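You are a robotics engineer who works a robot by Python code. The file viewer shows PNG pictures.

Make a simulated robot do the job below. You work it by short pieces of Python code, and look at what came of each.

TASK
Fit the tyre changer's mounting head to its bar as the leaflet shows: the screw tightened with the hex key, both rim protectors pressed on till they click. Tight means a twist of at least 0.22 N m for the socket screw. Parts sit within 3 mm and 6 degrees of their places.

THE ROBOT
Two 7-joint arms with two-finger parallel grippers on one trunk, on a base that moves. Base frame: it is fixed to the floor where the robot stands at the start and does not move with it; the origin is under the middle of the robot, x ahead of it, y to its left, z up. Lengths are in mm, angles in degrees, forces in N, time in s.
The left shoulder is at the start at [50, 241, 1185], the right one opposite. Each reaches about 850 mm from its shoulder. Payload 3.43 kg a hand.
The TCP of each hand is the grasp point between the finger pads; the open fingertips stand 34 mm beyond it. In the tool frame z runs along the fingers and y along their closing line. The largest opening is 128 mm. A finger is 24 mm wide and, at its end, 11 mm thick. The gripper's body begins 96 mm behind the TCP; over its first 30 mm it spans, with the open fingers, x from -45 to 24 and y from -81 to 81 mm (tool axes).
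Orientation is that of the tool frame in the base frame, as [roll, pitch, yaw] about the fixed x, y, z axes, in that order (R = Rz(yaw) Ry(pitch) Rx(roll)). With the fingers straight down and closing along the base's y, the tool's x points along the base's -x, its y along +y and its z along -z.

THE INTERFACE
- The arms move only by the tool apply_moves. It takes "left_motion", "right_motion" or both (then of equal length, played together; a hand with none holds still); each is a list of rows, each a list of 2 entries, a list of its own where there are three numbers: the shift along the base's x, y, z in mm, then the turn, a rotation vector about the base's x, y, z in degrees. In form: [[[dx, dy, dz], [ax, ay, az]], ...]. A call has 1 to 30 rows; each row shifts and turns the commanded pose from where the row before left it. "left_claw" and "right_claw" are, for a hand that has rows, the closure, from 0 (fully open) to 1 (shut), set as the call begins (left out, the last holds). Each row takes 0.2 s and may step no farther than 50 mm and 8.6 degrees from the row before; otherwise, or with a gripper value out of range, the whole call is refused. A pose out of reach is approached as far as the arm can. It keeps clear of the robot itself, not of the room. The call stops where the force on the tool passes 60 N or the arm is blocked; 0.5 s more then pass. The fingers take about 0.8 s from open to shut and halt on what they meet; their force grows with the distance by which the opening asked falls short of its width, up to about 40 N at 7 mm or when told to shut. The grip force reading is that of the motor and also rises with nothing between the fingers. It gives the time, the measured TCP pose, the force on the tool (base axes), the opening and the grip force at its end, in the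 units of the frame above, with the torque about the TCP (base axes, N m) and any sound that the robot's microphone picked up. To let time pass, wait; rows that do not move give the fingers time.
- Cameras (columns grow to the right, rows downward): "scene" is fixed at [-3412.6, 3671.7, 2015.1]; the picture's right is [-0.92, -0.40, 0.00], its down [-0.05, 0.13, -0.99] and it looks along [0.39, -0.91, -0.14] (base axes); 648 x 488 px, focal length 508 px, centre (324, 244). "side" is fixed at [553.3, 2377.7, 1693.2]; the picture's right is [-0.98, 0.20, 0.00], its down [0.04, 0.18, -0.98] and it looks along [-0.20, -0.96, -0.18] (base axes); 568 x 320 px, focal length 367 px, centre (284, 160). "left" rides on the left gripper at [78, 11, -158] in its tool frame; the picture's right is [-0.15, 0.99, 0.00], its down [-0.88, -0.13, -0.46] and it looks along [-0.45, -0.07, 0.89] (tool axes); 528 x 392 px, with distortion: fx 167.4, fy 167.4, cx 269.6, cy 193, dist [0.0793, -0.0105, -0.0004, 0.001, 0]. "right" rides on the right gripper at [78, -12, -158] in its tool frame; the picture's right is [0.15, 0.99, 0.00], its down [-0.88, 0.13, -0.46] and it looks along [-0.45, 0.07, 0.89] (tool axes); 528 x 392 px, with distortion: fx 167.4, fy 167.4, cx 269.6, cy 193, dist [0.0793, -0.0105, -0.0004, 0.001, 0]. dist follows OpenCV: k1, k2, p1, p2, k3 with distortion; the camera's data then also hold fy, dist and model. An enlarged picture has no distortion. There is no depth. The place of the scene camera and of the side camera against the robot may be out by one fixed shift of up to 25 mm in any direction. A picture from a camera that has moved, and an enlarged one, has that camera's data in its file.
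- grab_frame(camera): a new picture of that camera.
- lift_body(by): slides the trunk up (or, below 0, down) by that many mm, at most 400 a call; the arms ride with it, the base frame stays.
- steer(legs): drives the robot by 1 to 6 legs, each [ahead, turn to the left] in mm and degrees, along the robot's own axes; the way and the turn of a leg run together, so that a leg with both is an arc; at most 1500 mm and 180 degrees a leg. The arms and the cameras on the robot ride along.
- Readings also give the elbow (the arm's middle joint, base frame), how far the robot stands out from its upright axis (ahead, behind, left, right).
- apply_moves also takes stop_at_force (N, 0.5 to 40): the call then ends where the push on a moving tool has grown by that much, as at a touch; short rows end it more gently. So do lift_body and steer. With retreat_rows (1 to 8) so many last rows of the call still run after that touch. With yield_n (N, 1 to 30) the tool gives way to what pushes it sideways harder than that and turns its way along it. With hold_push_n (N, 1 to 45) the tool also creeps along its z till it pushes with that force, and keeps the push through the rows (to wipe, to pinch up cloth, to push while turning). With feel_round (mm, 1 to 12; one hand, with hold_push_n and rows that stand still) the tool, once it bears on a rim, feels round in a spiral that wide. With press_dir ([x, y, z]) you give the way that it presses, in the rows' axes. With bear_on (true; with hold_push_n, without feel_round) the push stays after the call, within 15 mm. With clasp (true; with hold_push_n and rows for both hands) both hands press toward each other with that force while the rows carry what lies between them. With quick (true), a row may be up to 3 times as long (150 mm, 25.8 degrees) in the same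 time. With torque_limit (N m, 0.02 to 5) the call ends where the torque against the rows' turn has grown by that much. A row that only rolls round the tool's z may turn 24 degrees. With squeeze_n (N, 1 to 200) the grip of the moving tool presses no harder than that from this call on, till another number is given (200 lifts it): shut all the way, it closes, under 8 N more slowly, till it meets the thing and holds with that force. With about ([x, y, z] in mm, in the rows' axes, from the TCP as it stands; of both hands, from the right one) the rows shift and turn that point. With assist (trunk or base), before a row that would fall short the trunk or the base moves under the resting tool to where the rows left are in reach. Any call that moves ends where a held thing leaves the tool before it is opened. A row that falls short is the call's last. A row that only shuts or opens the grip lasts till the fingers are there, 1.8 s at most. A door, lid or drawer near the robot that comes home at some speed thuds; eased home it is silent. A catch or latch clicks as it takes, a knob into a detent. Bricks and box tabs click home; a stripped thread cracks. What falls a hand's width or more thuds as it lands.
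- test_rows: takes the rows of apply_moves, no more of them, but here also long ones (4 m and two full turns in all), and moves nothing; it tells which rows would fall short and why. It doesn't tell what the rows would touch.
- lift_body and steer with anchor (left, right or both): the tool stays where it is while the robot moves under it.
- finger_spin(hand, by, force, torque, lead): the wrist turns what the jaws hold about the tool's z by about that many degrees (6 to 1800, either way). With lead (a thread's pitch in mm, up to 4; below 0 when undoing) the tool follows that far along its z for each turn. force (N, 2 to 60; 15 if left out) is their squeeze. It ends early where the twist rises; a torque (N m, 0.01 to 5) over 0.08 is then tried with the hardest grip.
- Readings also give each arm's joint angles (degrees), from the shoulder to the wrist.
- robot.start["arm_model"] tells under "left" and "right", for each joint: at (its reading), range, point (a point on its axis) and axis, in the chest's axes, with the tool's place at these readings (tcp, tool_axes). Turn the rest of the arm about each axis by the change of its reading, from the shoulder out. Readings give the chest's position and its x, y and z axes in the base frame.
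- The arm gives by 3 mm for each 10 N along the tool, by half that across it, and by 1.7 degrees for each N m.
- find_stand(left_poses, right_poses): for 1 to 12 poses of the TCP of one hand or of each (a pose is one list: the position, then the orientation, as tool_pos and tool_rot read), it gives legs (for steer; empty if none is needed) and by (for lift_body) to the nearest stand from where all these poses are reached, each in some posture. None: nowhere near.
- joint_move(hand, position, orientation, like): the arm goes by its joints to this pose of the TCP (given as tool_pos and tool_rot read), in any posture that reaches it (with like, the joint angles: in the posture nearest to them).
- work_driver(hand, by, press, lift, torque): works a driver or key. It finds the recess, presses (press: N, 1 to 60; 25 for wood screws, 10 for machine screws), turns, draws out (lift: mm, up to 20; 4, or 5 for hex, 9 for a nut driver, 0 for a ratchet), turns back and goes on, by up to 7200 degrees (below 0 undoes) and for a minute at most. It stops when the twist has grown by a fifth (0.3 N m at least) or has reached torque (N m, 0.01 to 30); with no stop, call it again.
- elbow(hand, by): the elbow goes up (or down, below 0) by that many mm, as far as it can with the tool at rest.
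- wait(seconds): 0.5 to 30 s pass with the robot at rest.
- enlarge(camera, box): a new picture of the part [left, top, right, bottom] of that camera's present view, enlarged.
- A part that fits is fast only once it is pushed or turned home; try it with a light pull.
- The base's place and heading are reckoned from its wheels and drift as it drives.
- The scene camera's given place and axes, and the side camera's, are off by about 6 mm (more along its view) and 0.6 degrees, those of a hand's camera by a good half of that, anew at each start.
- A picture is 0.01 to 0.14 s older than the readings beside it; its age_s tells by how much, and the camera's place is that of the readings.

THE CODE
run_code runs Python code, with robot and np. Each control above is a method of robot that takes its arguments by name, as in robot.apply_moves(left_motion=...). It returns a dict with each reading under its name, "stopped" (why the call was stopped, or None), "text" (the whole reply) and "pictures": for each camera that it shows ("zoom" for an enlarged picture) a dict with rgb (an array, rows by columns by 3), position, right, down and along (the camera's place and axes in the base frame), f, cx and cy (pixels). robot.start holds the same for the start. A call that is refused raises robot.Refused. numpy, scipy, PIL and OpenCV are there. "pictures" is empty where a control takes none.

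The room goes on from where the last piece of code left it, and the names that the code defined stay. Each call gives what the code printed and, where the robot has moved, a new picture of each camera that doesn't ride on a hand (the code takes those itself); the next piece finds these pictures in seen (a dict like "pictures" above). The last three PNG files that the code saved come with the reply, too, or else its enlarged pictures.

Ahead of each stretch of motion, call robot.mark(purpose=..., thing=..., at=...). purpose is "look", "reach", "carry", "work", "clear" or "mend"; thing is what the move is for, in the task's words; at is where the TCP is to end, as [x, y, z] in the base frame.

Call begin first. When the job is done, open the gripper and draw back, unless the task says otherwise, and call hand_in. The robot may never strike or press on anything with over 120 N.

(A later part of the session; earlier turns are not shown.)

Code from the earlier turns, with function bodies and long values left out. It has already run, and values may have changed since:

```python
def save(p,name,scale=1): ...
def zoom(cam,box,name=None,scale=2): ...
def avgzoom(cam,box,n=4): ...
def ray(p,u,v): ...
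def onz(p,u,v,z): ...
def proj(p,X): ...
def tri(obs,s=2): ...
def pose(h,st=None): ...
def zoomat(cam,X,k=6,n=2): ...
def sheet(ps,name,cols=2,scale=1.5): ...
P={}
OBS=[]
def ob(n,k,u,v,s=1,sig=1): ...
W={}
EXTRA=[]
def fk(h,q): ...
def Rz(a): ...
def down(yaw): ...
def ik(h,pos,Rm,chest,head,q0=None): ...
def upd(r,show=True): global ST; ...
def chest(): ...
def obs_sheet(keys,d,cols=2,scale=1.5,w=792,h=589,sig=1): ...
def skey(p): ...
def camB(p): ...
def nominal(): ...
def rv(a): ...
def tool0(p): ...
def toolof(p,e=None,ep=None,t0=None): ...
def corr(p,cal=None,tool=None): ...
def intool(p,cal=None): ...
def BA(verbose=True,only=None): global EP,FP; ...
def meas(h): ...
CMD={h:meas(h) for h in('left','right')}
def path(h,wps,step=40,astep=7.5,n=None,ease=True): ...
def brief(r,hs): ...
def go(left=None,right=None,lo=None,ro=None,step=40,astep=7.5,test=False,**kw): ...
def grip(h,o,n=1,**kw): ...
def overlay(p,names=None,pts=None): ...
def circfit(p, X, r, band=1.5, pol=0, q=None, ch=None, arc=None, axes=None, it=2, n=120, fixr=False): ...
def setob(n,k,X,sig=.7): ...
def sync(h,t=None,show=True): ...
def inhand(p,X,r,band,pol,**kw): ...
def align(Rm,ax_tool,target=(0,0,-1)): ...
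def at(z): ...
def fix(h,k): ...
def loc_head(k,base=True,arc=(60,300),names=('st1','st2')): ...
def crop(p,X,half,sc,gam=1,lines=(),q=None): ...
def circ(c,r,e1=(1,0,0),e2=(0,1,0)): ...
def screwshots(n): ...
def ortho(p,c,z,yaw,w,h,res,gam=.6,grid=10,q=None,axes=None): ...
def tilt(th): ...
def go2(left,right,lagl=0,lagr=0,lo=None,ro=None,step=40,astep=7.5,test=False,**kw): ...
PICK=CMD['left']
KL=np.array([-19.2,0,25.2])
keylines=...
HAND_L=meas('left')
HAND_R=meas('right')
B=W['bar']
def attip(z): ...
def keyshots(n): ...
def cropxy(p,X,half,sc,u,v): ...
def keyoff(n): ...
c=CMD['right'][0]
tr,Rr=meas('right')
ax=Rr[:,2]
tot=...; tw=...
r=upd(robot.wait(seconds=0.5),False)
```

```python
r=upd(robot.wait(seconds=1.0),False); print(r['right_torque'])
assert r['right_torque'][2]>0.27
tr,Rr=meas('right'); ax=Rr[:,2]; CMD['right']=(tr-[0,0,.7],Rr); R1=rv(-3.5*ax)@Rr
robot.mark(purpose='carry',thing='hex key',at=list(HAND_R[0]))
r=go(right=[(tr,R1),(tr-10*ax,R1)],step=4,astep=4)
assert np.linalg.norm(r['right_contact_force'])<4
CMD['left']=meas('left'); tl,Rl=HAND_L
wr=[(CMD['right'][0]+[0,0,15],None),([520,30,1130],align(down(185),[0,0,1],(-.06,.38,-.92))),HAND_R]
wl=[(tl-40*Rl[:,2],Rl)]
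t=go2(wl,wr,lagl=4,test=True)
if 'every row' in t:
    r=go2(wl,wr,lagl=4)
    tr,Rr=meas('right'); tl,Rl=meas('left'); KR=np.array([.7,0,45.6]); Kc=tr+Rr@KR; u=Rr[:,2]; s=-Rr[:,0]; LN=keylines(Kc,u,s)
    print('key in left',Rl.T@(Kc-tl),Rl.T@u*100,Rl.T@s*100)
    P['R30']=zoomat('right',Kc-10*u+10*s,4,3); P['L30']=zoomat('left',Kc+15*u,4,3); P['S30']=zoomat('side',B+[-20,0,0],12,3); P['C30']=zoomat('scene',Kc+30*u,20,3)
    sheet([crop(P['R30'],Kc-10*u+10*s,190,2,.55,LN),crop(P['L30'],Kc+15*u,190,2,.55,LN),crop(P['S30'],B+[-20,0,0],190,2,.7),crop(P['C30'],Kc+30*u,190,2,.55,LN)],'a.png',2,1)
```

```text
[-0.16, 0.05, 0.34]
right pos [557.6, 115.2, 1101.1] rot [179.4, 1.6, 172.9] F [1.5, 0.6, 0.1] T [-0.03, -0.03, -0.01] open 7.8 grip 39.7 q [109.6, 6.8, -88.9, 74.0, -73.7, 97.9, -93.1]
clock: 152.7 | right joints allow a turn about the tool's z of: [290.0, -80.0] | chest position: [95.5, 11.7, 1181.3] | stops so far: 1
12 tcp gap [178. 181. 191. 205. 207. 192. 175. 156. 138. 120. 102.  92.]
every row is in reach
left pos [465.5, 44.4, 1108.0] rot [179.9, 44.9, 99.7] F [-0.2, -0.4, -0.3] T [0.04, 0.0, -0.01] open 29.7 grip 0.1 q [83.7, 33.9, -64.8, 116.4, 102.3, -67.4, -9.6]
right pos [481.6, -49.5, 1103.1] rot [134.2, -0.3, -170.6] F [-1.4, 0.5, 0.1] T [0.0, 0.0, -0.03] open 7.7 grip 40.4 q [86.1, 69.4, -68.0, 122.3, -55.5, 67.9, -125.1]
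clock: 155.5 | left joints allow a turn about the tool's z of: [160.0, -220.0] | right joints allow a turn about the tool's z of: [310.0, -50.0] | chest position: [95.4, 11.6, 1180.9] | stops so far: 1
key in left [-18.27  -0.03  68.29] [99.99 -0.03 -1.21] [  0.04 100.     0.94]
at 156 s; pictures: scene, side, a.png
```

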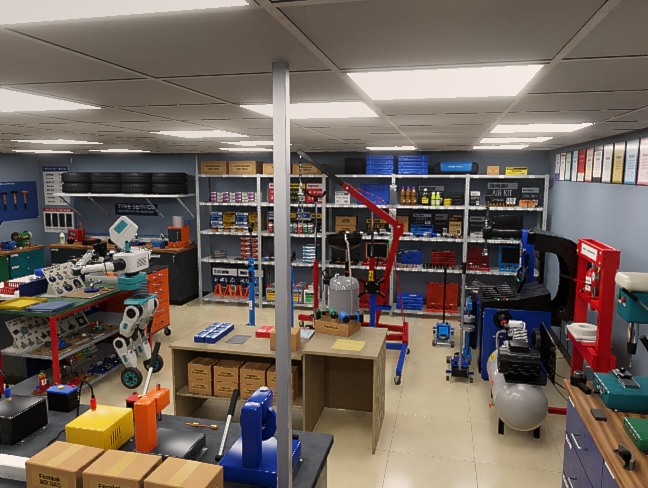

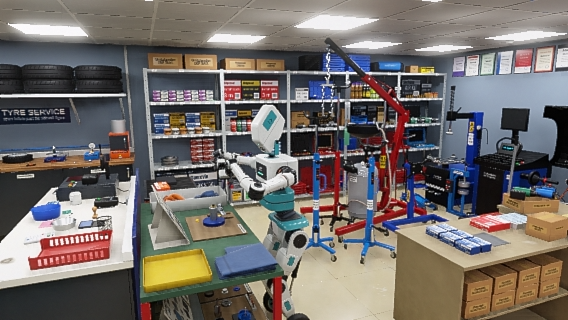

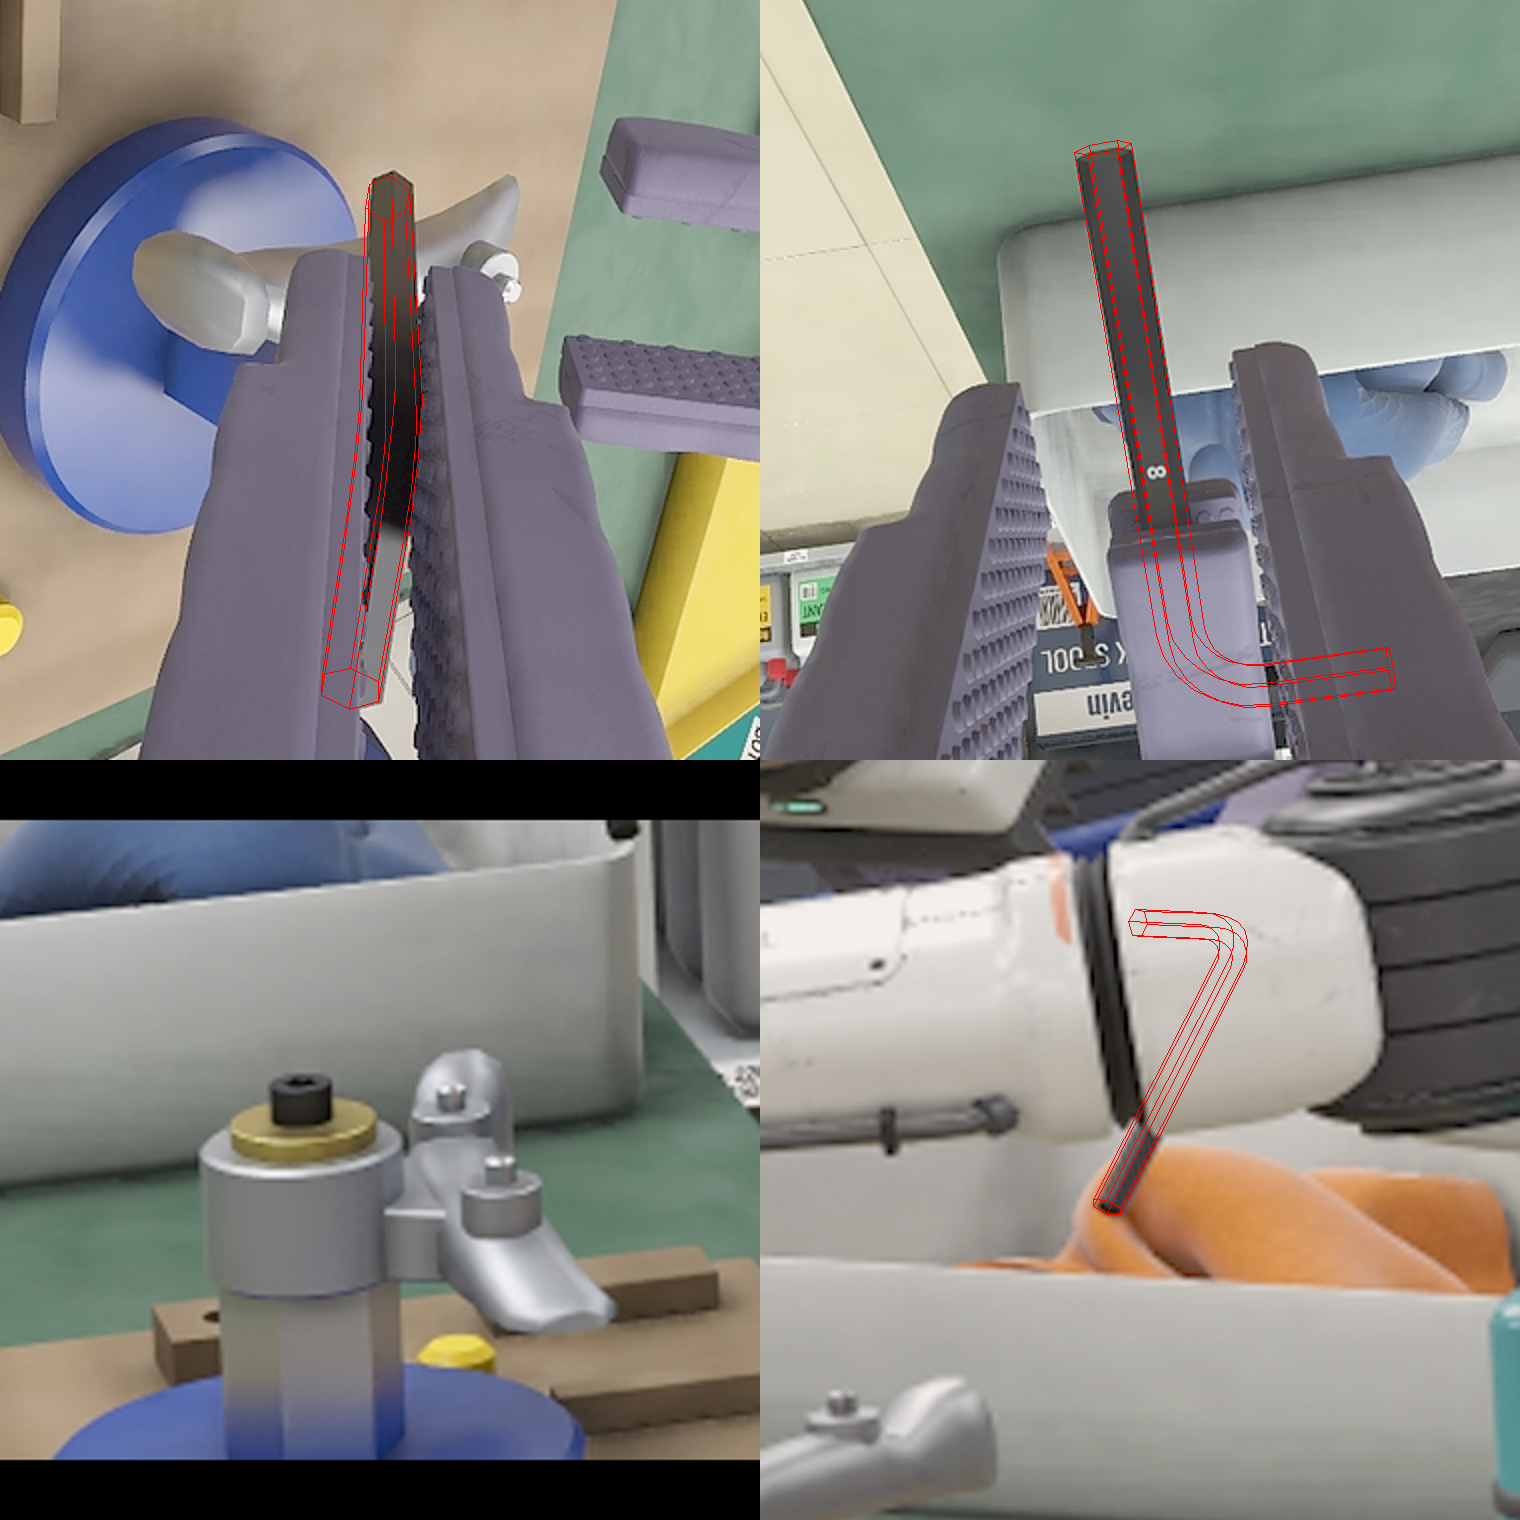

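```python
CMD['left']=(tl,Rl); CMD['right']=(tr,Rr)
RL2=np.stack([u,s,np.cross(u,s)],1); tgt=Kc-RL2@(KL+[0,0,.6])
robot.mark(purpose='reach',thing='hex key',at=list(tgt))
r=go(left=[(tgt,RL2)],step=14)
r=grip('left',0); print(r['right_contact_force'])
assert 6<r['left_opening']<10
robot.mark(purpose='carry',thing='hex key',at=list(PICK[0]))
r=grip('right',34)
wr=[(tr-65*u,Rr),([610,-190,1090],down(189.5))]
wl=[([450,10,990],down(99.5)),(PICK[0]+[0,0,9],down(99.5))]
t=go2(wl,wr,lagl=4,test=True)
if 'every row' in t:
    r=go2(wl,wr,lagl=4)
    tl,Rl=meas('left'); Kc=tl+Rl@KL; LN=keylines(Kc,Rl[:,0],Rl[:,1])
    P['L31']=zoomat('left',Kc,3.5,2); P['R31']=zoomat('right',Kc,6,2); P['C31']=zoomat('scene',Kc,20,3); P['S31']=zoomat('side',Kc,10,3)
    sheet([crop(P[k+'31'],Kc,190,2,.6,LN) for k in 'LRCS'],'a.png',2,1)
```

```text
left pos [470.9, 15.2, 1075.5] rot [-179.7, 44.0, 99.3] F [-0.3, 0.2, 0.0] T [-0.01, 0.0, -0.02] open 29.7 grip 0.0 q [82.6, 29.2, -69.7, 114.6, 97.4, -64.3, -8.4]
clock: 156.9 | left joints allow a turn about the tool's z of: [160.0, -180.0] | chest position: [95.5, 11.7, 1180.8] | stops so far: 1
left pos [471.1, 15.3, 1075.4] rot [-179.4, 43.9, 99.8] F [-0.1, -0.2, 0.3] T [0.0, 0.01, 0.03] open 7.7 grip 39.7 q [82.6, 29.2, -69.7, 114.6, 97.4, -64.3, -8.1]
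clock: 157.9 | left joints allow a turn about the tool's z of: [160.0, -180.0] | chest position: [95.5, 11.7, 1180.8] | stops so far: 1
[0.5, -0.3, -1.2]
right pos [483.1, -48.8, 1102.6] rot [134.4, -0.3, -170.7] F [0.8, -0.2, -0.2] T [-0.02, 0.01, 0.0] open 34.0 grip 0.1 q [86.3, 69.3, -67.9, 122.2, -55.6, 68.1, -124.9]
clock: 158.7 | right joints allow a turn about the tool's z of: [310.0, -50.0] | chest position: [95.5, 11.7, 1180.8] | stops so far: 1
14 tcp gap [ 74.  92. 108. 121. 135. 148. 162. 177. 191. 206. 220. 235. 249. 257.]
every row is in reach
left pos [448.9, 10.8, 920.2] rot [-179.8, 0.0, 99.4] F [-0.5, -0.1, -0.3] T [0.01, -0.03, -0.02] open 7.7 grip 39.7 q [90.5, 1.3, -95.3, 97.7, 90.0, -84.7, 4.2]
right pos [610.0, -188.6, 1090.0] rot [180.0, -0.2, -170.7] F [-0.7, 0.1, 0.7] T [0.0, -0.01, 0.03] open 34.0 grip 0.1 q [105.2, 53.7, -84.8, 94.7, -79.0, 106.6, -134.8]
clock: 162.0 | left joints allow a turn about the tool's z of: [170.0, -170.0] | right joints allow a turn about the tool's z of: [310.0, -30.0] | chest position: [95.4, 11.6, 1181.4] | stops so far: 1
at 162 s; pictures: scene, side, a.png
```

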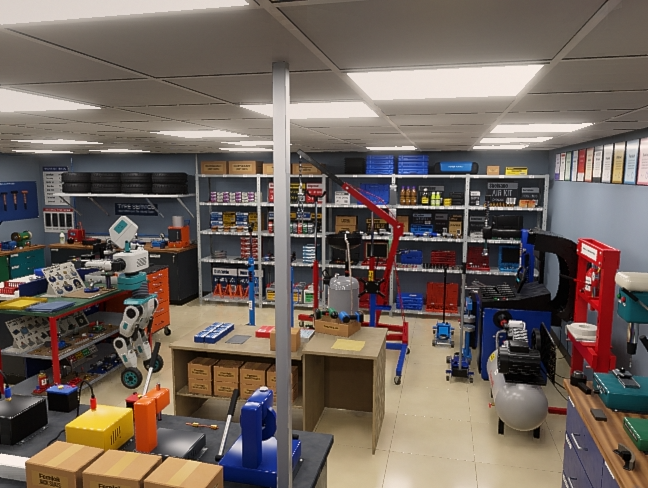

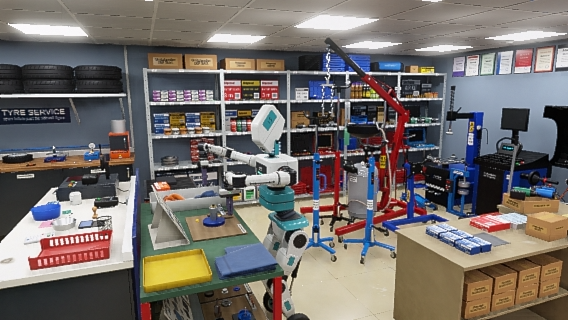

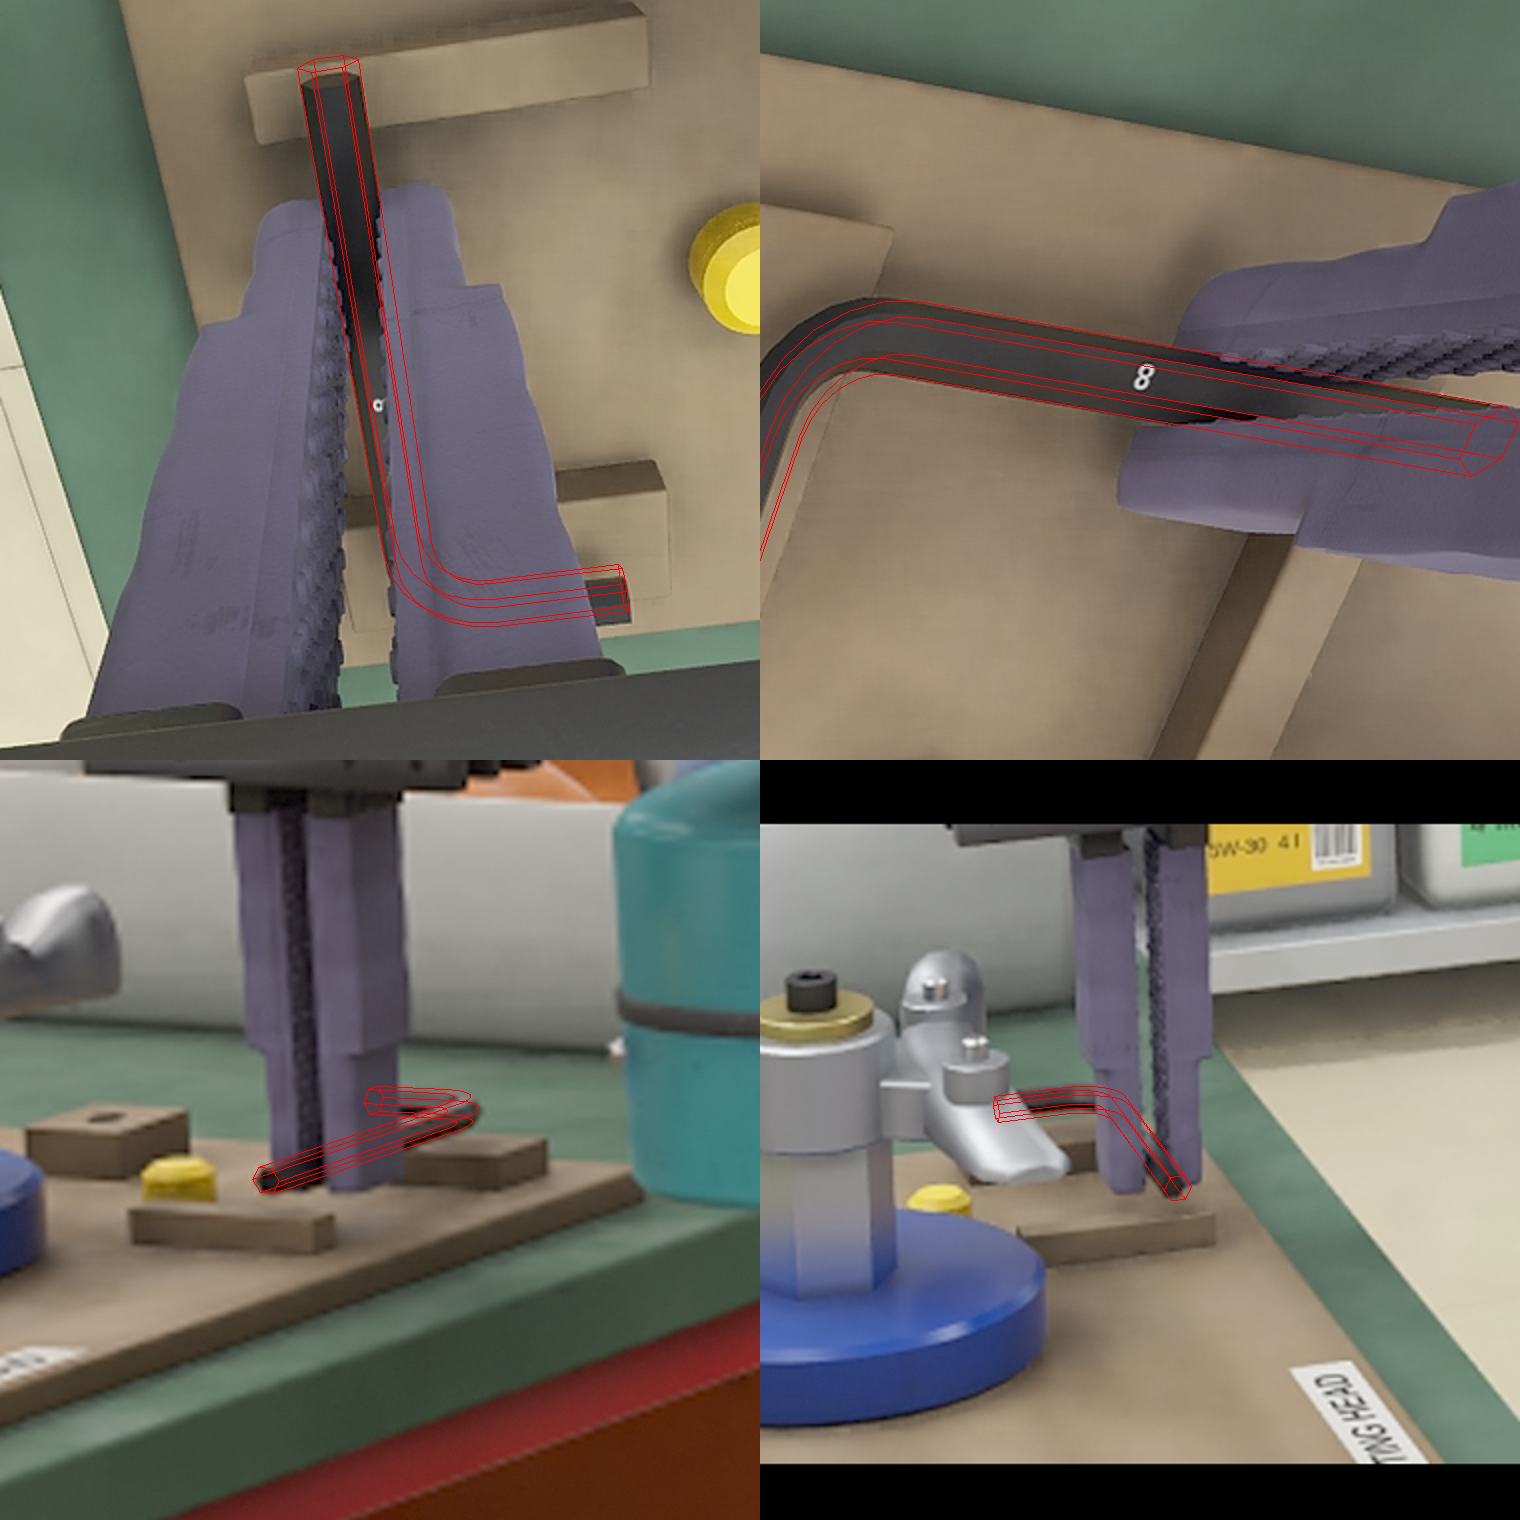

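```python
c=CMD['left'][0]
r=go(left=[(c+[-.2,1.2,-4],None),(c+[-.2,1.2,-11],None)],step=2.5,stop_at_force=2.5)
robot.mark(purpose='clear',thing='hex key',at=[449,11,942])
r=grip('left',32)
BA(only=('bar','s1','s2','protA','protB','btop'))
P['R32']=zoomat('right',[490,20,930],4,2); P['L32']=zoomat('left',[480,10,890],3.2,2)
c=[515,50]
sheet([ortho(P['R24g'],c,965,99,100,100,6),ortho(P['L19g'],c,965,99,100,100,6),overlay(P['R32']),overlay(P['L32'])],'a.png',2,1.3)
q=corr(P['S30']); 
for n,(uu,vv) in {'nose top':(470,1050-760),'s1 top':(452,1088-760)}.items():
    o,d=ray(q,*cropxy(P['S30'],B+[-20,0,0],190,2,uu,vv)); y=48 if n[0]=='n' else 80; print(n,o+d*(y-o[1])/d[1])
```

```text
left pos [448.2, 10.6, 913.2] rot [-179.8, 0.0, 99.4] F [-1.6, -0.1, 0.0] T [0.02, 0.02, -0.02] open 7.7 grip 40.2 q [89.9, 1.6, -95.9, 97.8, 89.3, -84.2, 4.2]
clock: 163.5 | left joints allow a turn about the tool's z of: [170.0, -170.0] | chest position: [95.4, 11.7, 1181.4] | stops so far: 1 | stopped in row 5 (left hand): the force on the tool changed by as much as was asked; the commanded pose now lies on the row's line, as far along as the tool got
left pos [448.2, 10.5, 913.2] rot [-179.8, 0.0, 99.4] F [1.1, -0.1, -0.1] T [-0.04, 0.04, 0.02] open 31.8 grip 0.1 q [89.9, 1.5, -95.9, 97.8, 89.3, -84.2, 4.2]
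clock: 164.3 | left joints allow a turn about the tool's z of: [170.0, -170.0] | chest position: [95.5, 11.7, 1181.4] | stops so far: 1
  big boss z2 [-0.1   2.43]
left [ 0.54 -0.98  4.41  0.11 -0.06  0.19] [0.3  0.46 0.77 0.08 0.07 0.06]
right [-0.98 -1.13 -0.31 -0.04  0.06  0.11] [0.26 0.43 0.74 0.07 0.06 0.06]
FP [11.69  0.7  33.18] EP [-1.24  0.22 -0.24] cost 74.4 nobs 137
bar [558.94 116.04 980.69] [0.23 0.19 0.79]
btop [558.83 115.79 981.77] [0.24 0.21 0.83]
protA [663.04  60.64 886.34] [0.27 0.24 0.84]
protB [519.4    5.14 885.94] [0.26 0.23 0.75]
s1 [518.07  80.64 997.7 ] [ 3.85  0.85 32.06]
s2 [508.29 144.3  996.15] [ 1.98  5.14 23.79]
nose top [513.83  48.   982.58]
s1 top [519.59  80.   982.1 ]
at 164 s; pictures: scene, side, a.png
```

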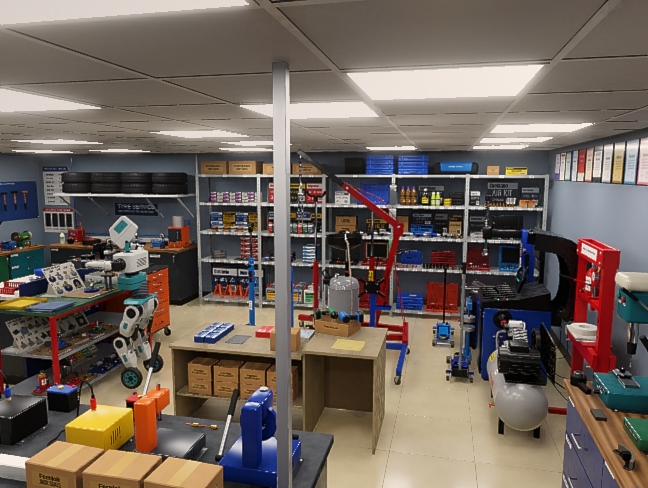

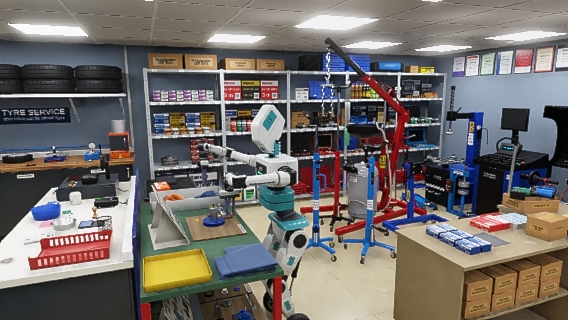

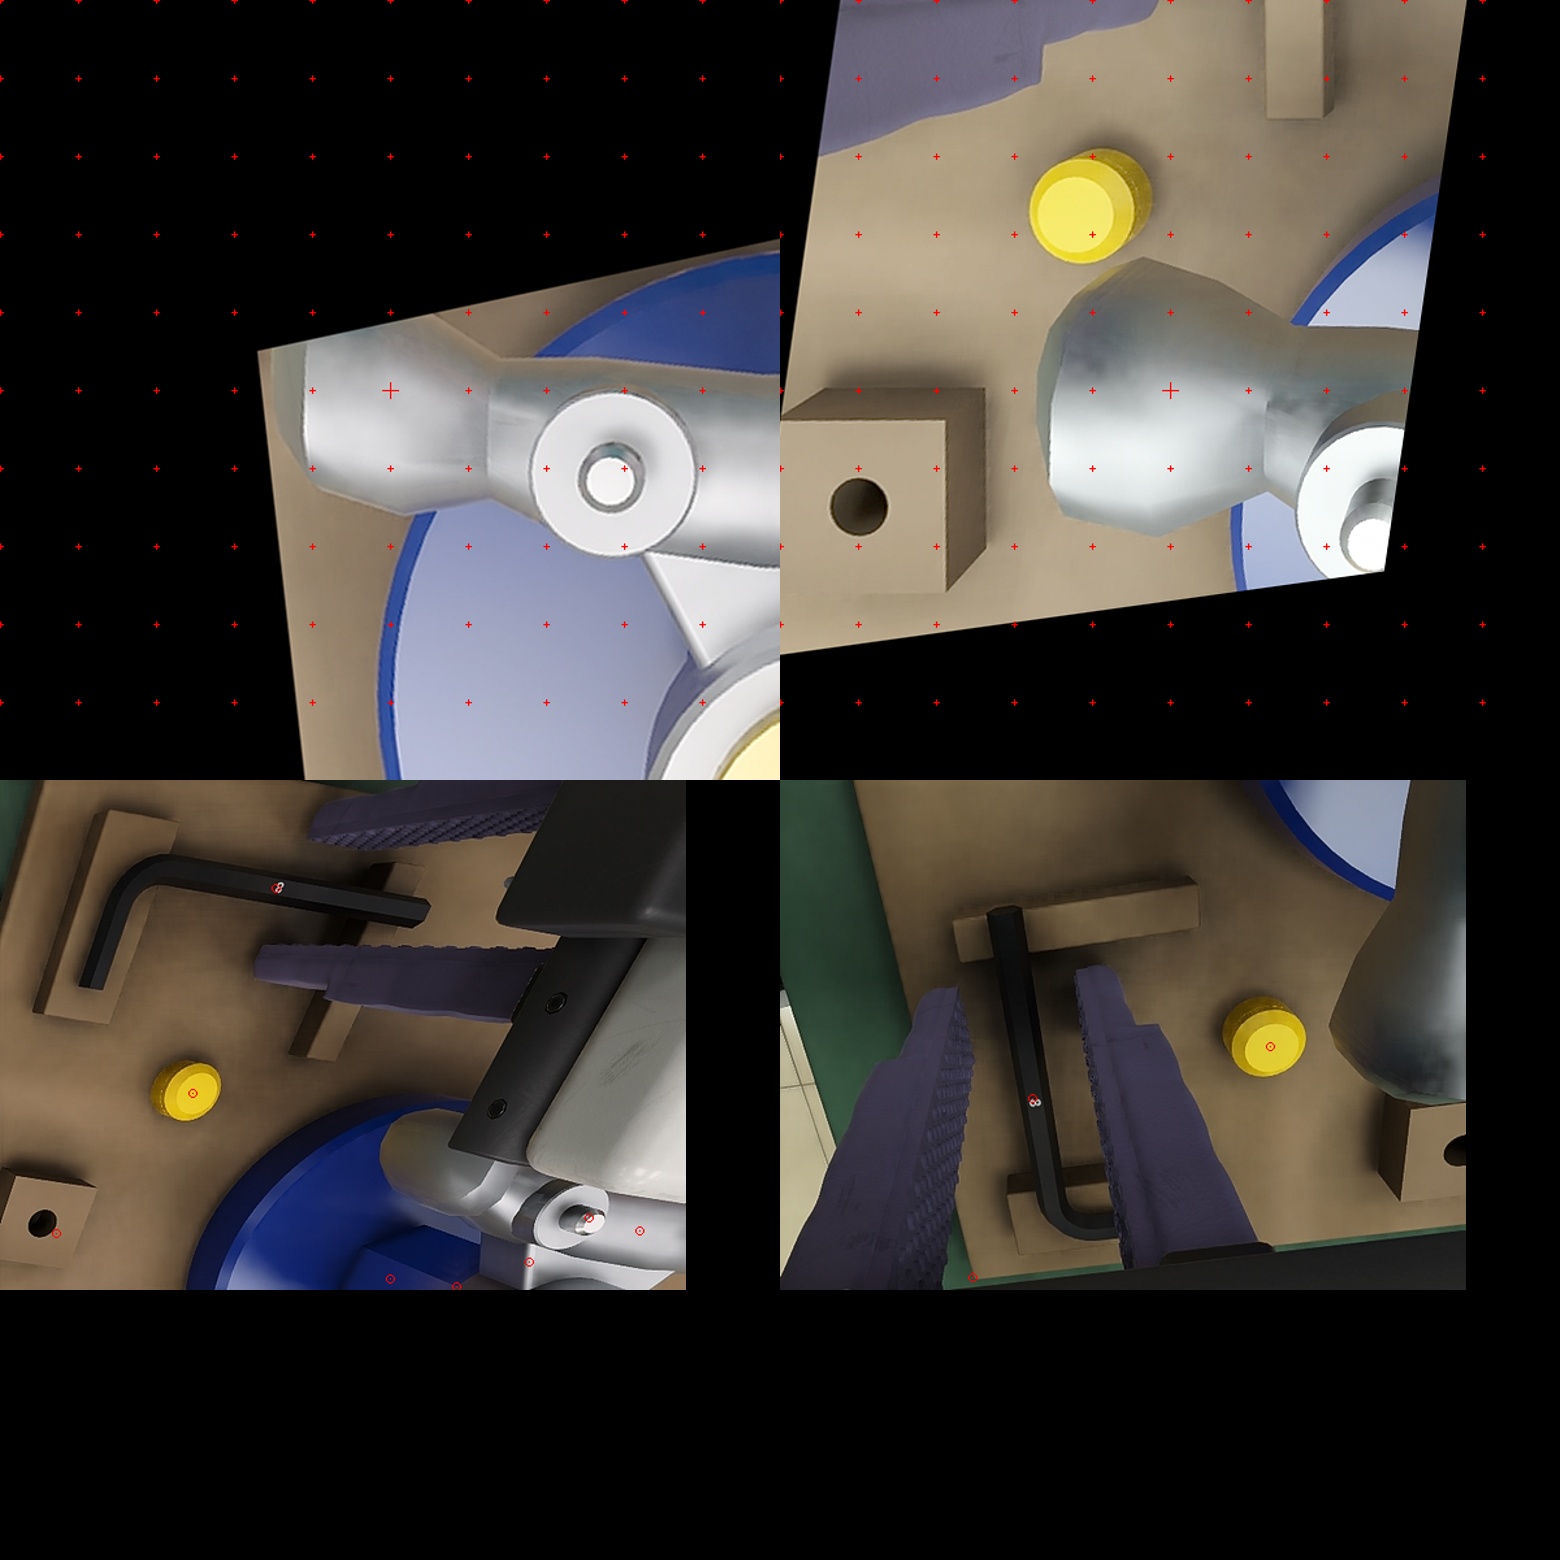

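```python
EXTRA.append(lambda w:[(w[n][2]-w['btop'][2]-1.0)/.5 for n in('s1','s2')])
obs_sheet(('L24','L25'),{'s1':[(1063,321.5)],'s2':[(1045,180)],'protA':[(1484,34)]})
ob('k8','L32',(1035-780)/1.3,(1102-780)/1.3,1,30); OBS.pop()
a=circfit(P['L32'],W['protB'],7.5,1.8,-1); print(a); setob('protB','L32',a[0])
a=circfit(P['R32'],W['protB'],7.5,1.8,-1); print(a); setob('protB','R32',a[0])
BA(only=('bar','s1','s2','protA','protB','btop'))
fix('left','L32'); PB=W['protB']
robot.mark(purpose='reach',thing='rim protector',at=[PB[0],PB[1],908.5])
c=CMD['left'][0]
r=go(left=[(c+[2,0,26],None),([485,7,946],None),([PB[0]-2,PB[1],936],None),([PB[0],PB[1],922],None),([PB[0],PB[1],908.5],None)],lo=36,step=16)
P['R33']=zoomat('right',PB+[0,0,10],6,2); P['L33']=zoomat('left',PB,4,2); P['C33']=zoomat('scene',PB+[0,0,40],20,3); P['S33']=zoomat('side',PB+[0,0,40],10,3)
tl,Rl=meas('left'); print(tl,Rl.T@(PB-tl))
LN=[np.array([tl+Rl@np.array([x,sy*18.7,33.2]) for x in(-11.7,11.7)]) for sy in(-1,1)]+[circ(PB,7.5)]
sheet([crop(P[k+'33'],PB+[0,0,30*(k in 'CS')],190,2,.7,LN) for k in 'RLCS'],'a.png',2,1)
```

```text
(array([519.76,   4.95, 885.94]), 7.48, 0.023, 104)
(array([519.07,   6.16, 885.94]), 7.51, 0.035, 110)
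  big protA L25 [-0.21  2.32]
  big btop R17f [1.09 2.41]
  big boss z2 [-0.09  2.43]
left [ 0.48 -1.31  4.89  0.07 -0.06  0.21] [0.27 0.4  0.64 0.07 0.06 0.06]
right [-0.93 -1.27  0.17 -0.03  0.04  0.1 ] [0.25 0.39 0.63 0.06 0.06 0.05]
FP [11.69  0.67 33.59] EP [-1.13  0.17 -0.23] cost 83.1 nobs 142
bar [558.88 116.04 980.41] [0.22 0.19 0.66]
btop [558.71 115.86 981.86] [0.24 0.21 0.66]
protA [663.14  60.71 885.6 ] [0.25 0.23 0.71]
protB [519.4    5.19 885.63] [0.23 0.21 0.63]
s1 [519.69  80.28 983.36] [0.25 0.25 0.69]
s2 [509.23 146.85 983.69] [0.24 0.26 0.63]
left vis [449.14  11.08 913.12] cmd [449.46  11.11 913.19]
left pos [518.2, 3.9, 907.8] rot [-179.8, 0.0, 99.4] F [-0.7, 0.4, 0.2] T [-0.01, 0.0, -0.04] open 35.5 grip 0.0 q [89.9, -3.2, -96.1, 80.0, 91.2, -84.0, -9.0]
clock: 166.8 | left joints allow a turn about the tool's z of: [160.0, -180.0] | chest position: [94.2, 10.1, 1178.1] | stops so far: 1
[518.45   3.5  908.34] [ 1.52  1.3  22.71]
at 167 s; pictures: scene, side, a.png
```

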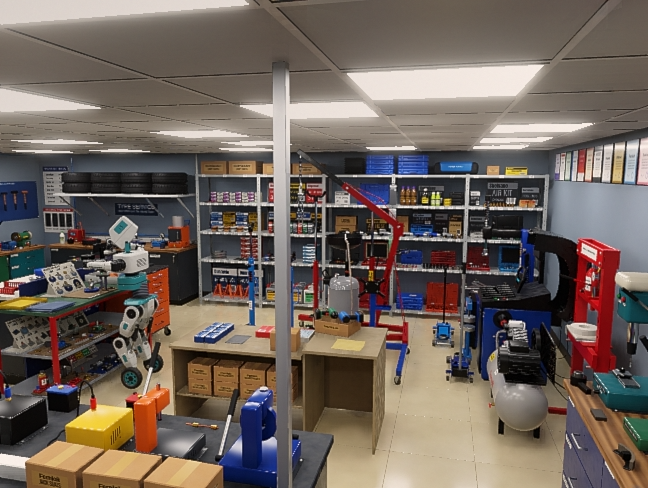

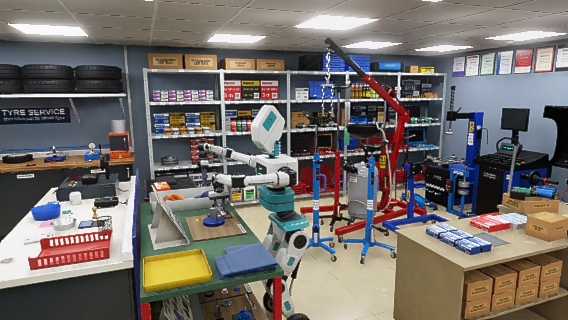

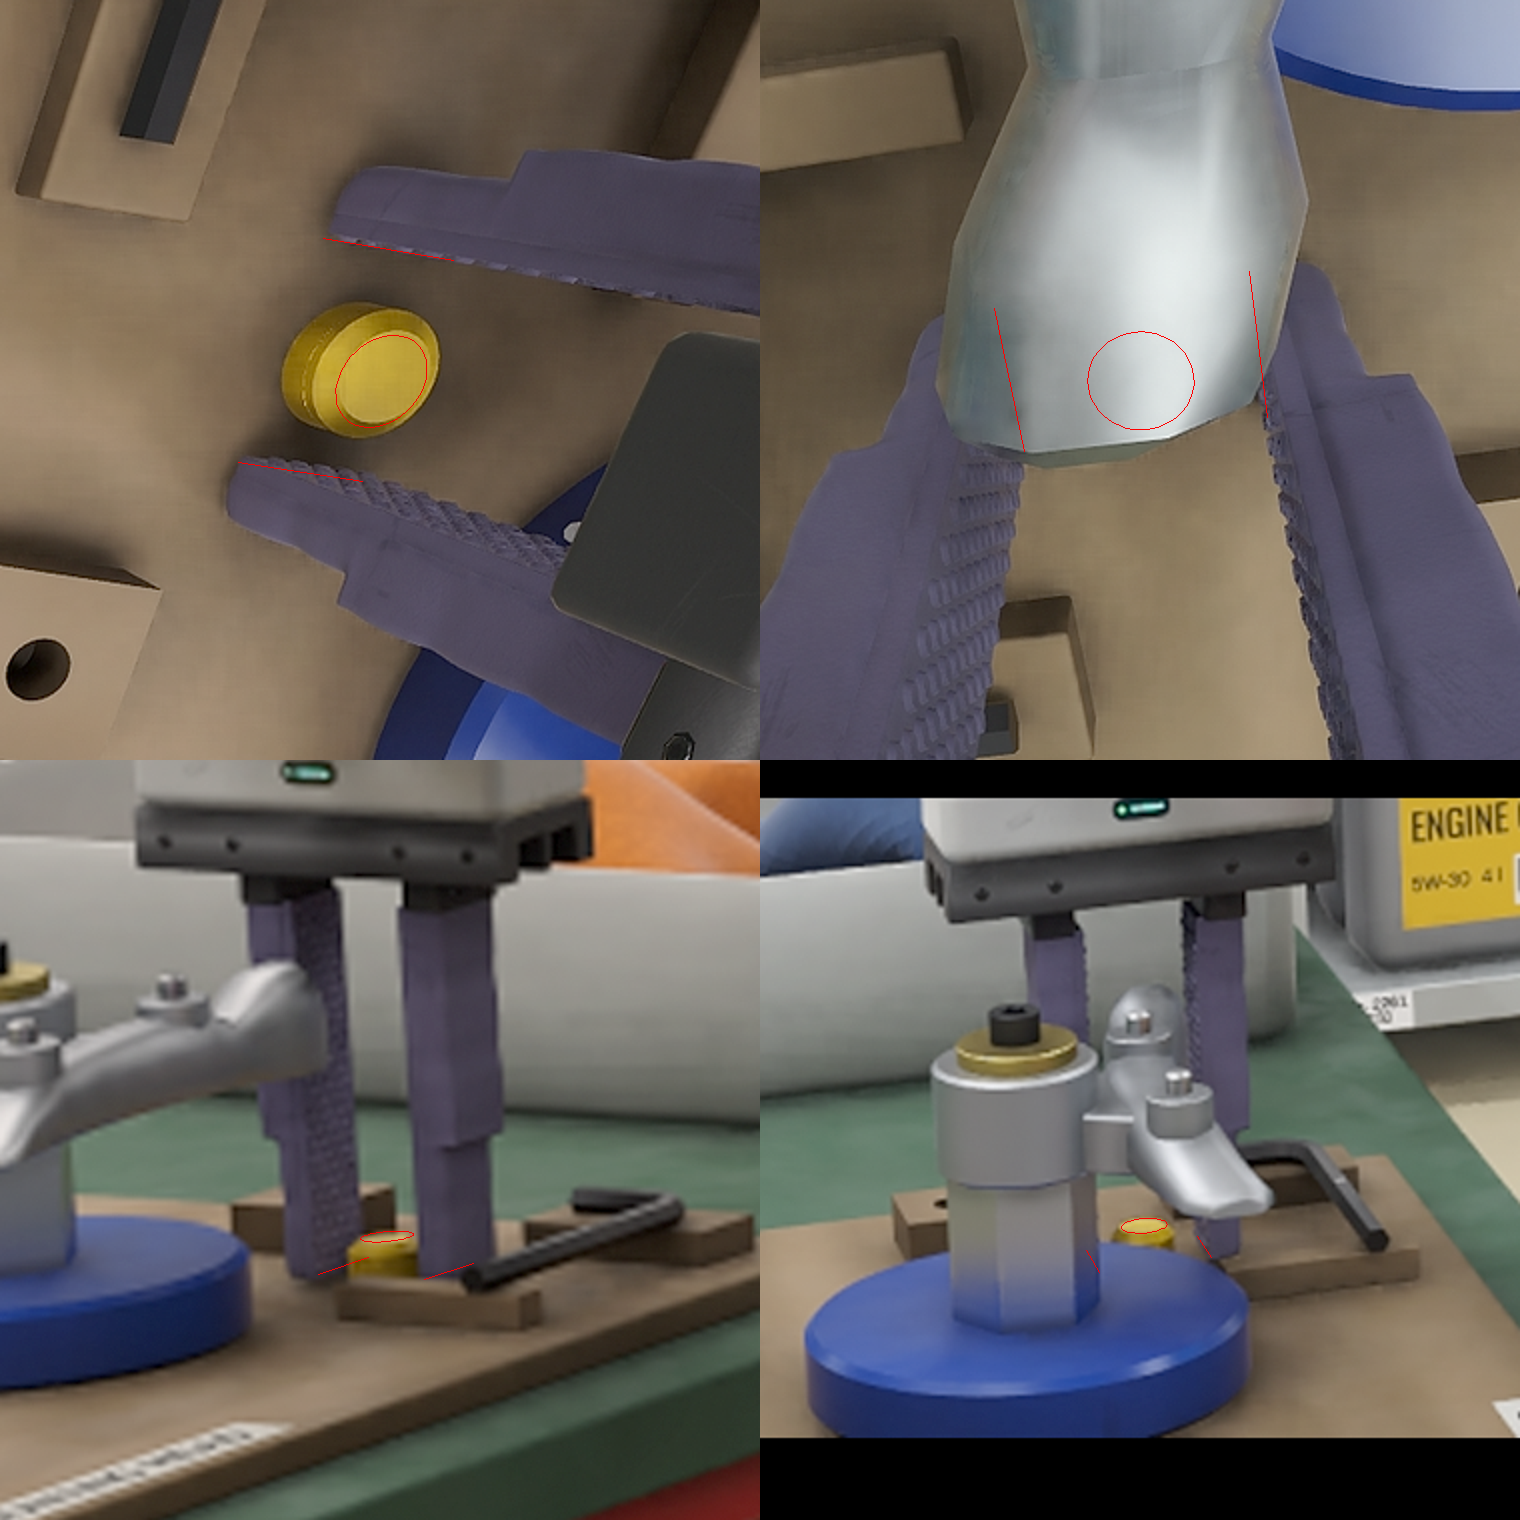

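```python
CMD['left']=(tl,CMD['left'][1])
r=go(left=[(tl+[.2,.8,0],None)],lo=0)
if r['left_gripper_force']<30: r=grip('left',0)
assert 17<r['left_opening']<22
S1=W['s1']; c=CMD['left'][0]
robot.mark(purpose='carry',thing='rim protector',at=[S1[0],S1[1],1012])
r=go(left=[(c+[0,0,100],None),([519,35,1040],down(88)),([S1[0],S1[1],1026],down(76))],step=32)
def protshots(h,n,S):
    o='left' if h=='right' else 'right'; t,Rm=pose(h)
    P['H%d'%n]=zoomat(h,t+Rm@np.array([0,0,33]),6,3); P['G%d'%n]=zoomat(h,[530,116,980],3.6,3); P['O%d'%n]=zoomat(o,S,6,2); P['S%d'%n]=zoomat('side',S,14,3); P['C%d'%n]=zoomat('scene',S,30,3)
    LN=[circ(S,2.85),circ(S-[0,0,7],10.05)]
    sheet([crop(P[k+str(n)],S,130,3,.7,LN) for k in 'HOSC'],'a.png',2,1); overlay(P['G%d'%n],['s1','s2','btop']).resize((1056,786)).save('b.png')
protshots('left',34,S1)
print(inhand(P['H34'],[0.7,0,22.7],7.5,1.8,-1,ch=[0,0,1]))
```

```text
left pos [518.9, 4.1, 908.4] rot [-179.7, 0.2, 99.3] F [-0.6, -0.1, 0.0] T [-0.01, 0.0, 0.02] open 19.8 grip 40.1 q [89.8, -3.0, -96.1, 80.1, 91.1, -84.0, -9.1]
clock: 167.5 | left joints allow a turn about the tool's z of: [160.0, -180.0] | chest position: [94.3, 10.1, 1178.1] | stops so far: 1
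left pos [519.6, 82.7, 1025.3] rot [179.9, -0.1, 76.2] F [0.5, 0.5, -0.2] T [0.02, 0.02, -0.03] open 19.8 grip 39.9 q [98.0, 9.9, -85.7, 88.5, 97.7, -95.7, -36.1]
clock: 169.6 | left joints allow a turn about the tool's z of: [130.0, -210.0] | chest position: [96.3, 9.6, 1185.2] | stops so far: 1
(array([ 0.45, -0.04, 22.7 ]), 7.51, 0.034, 90)
at 170 s; pictures: scene, side, a.png, b.png
```

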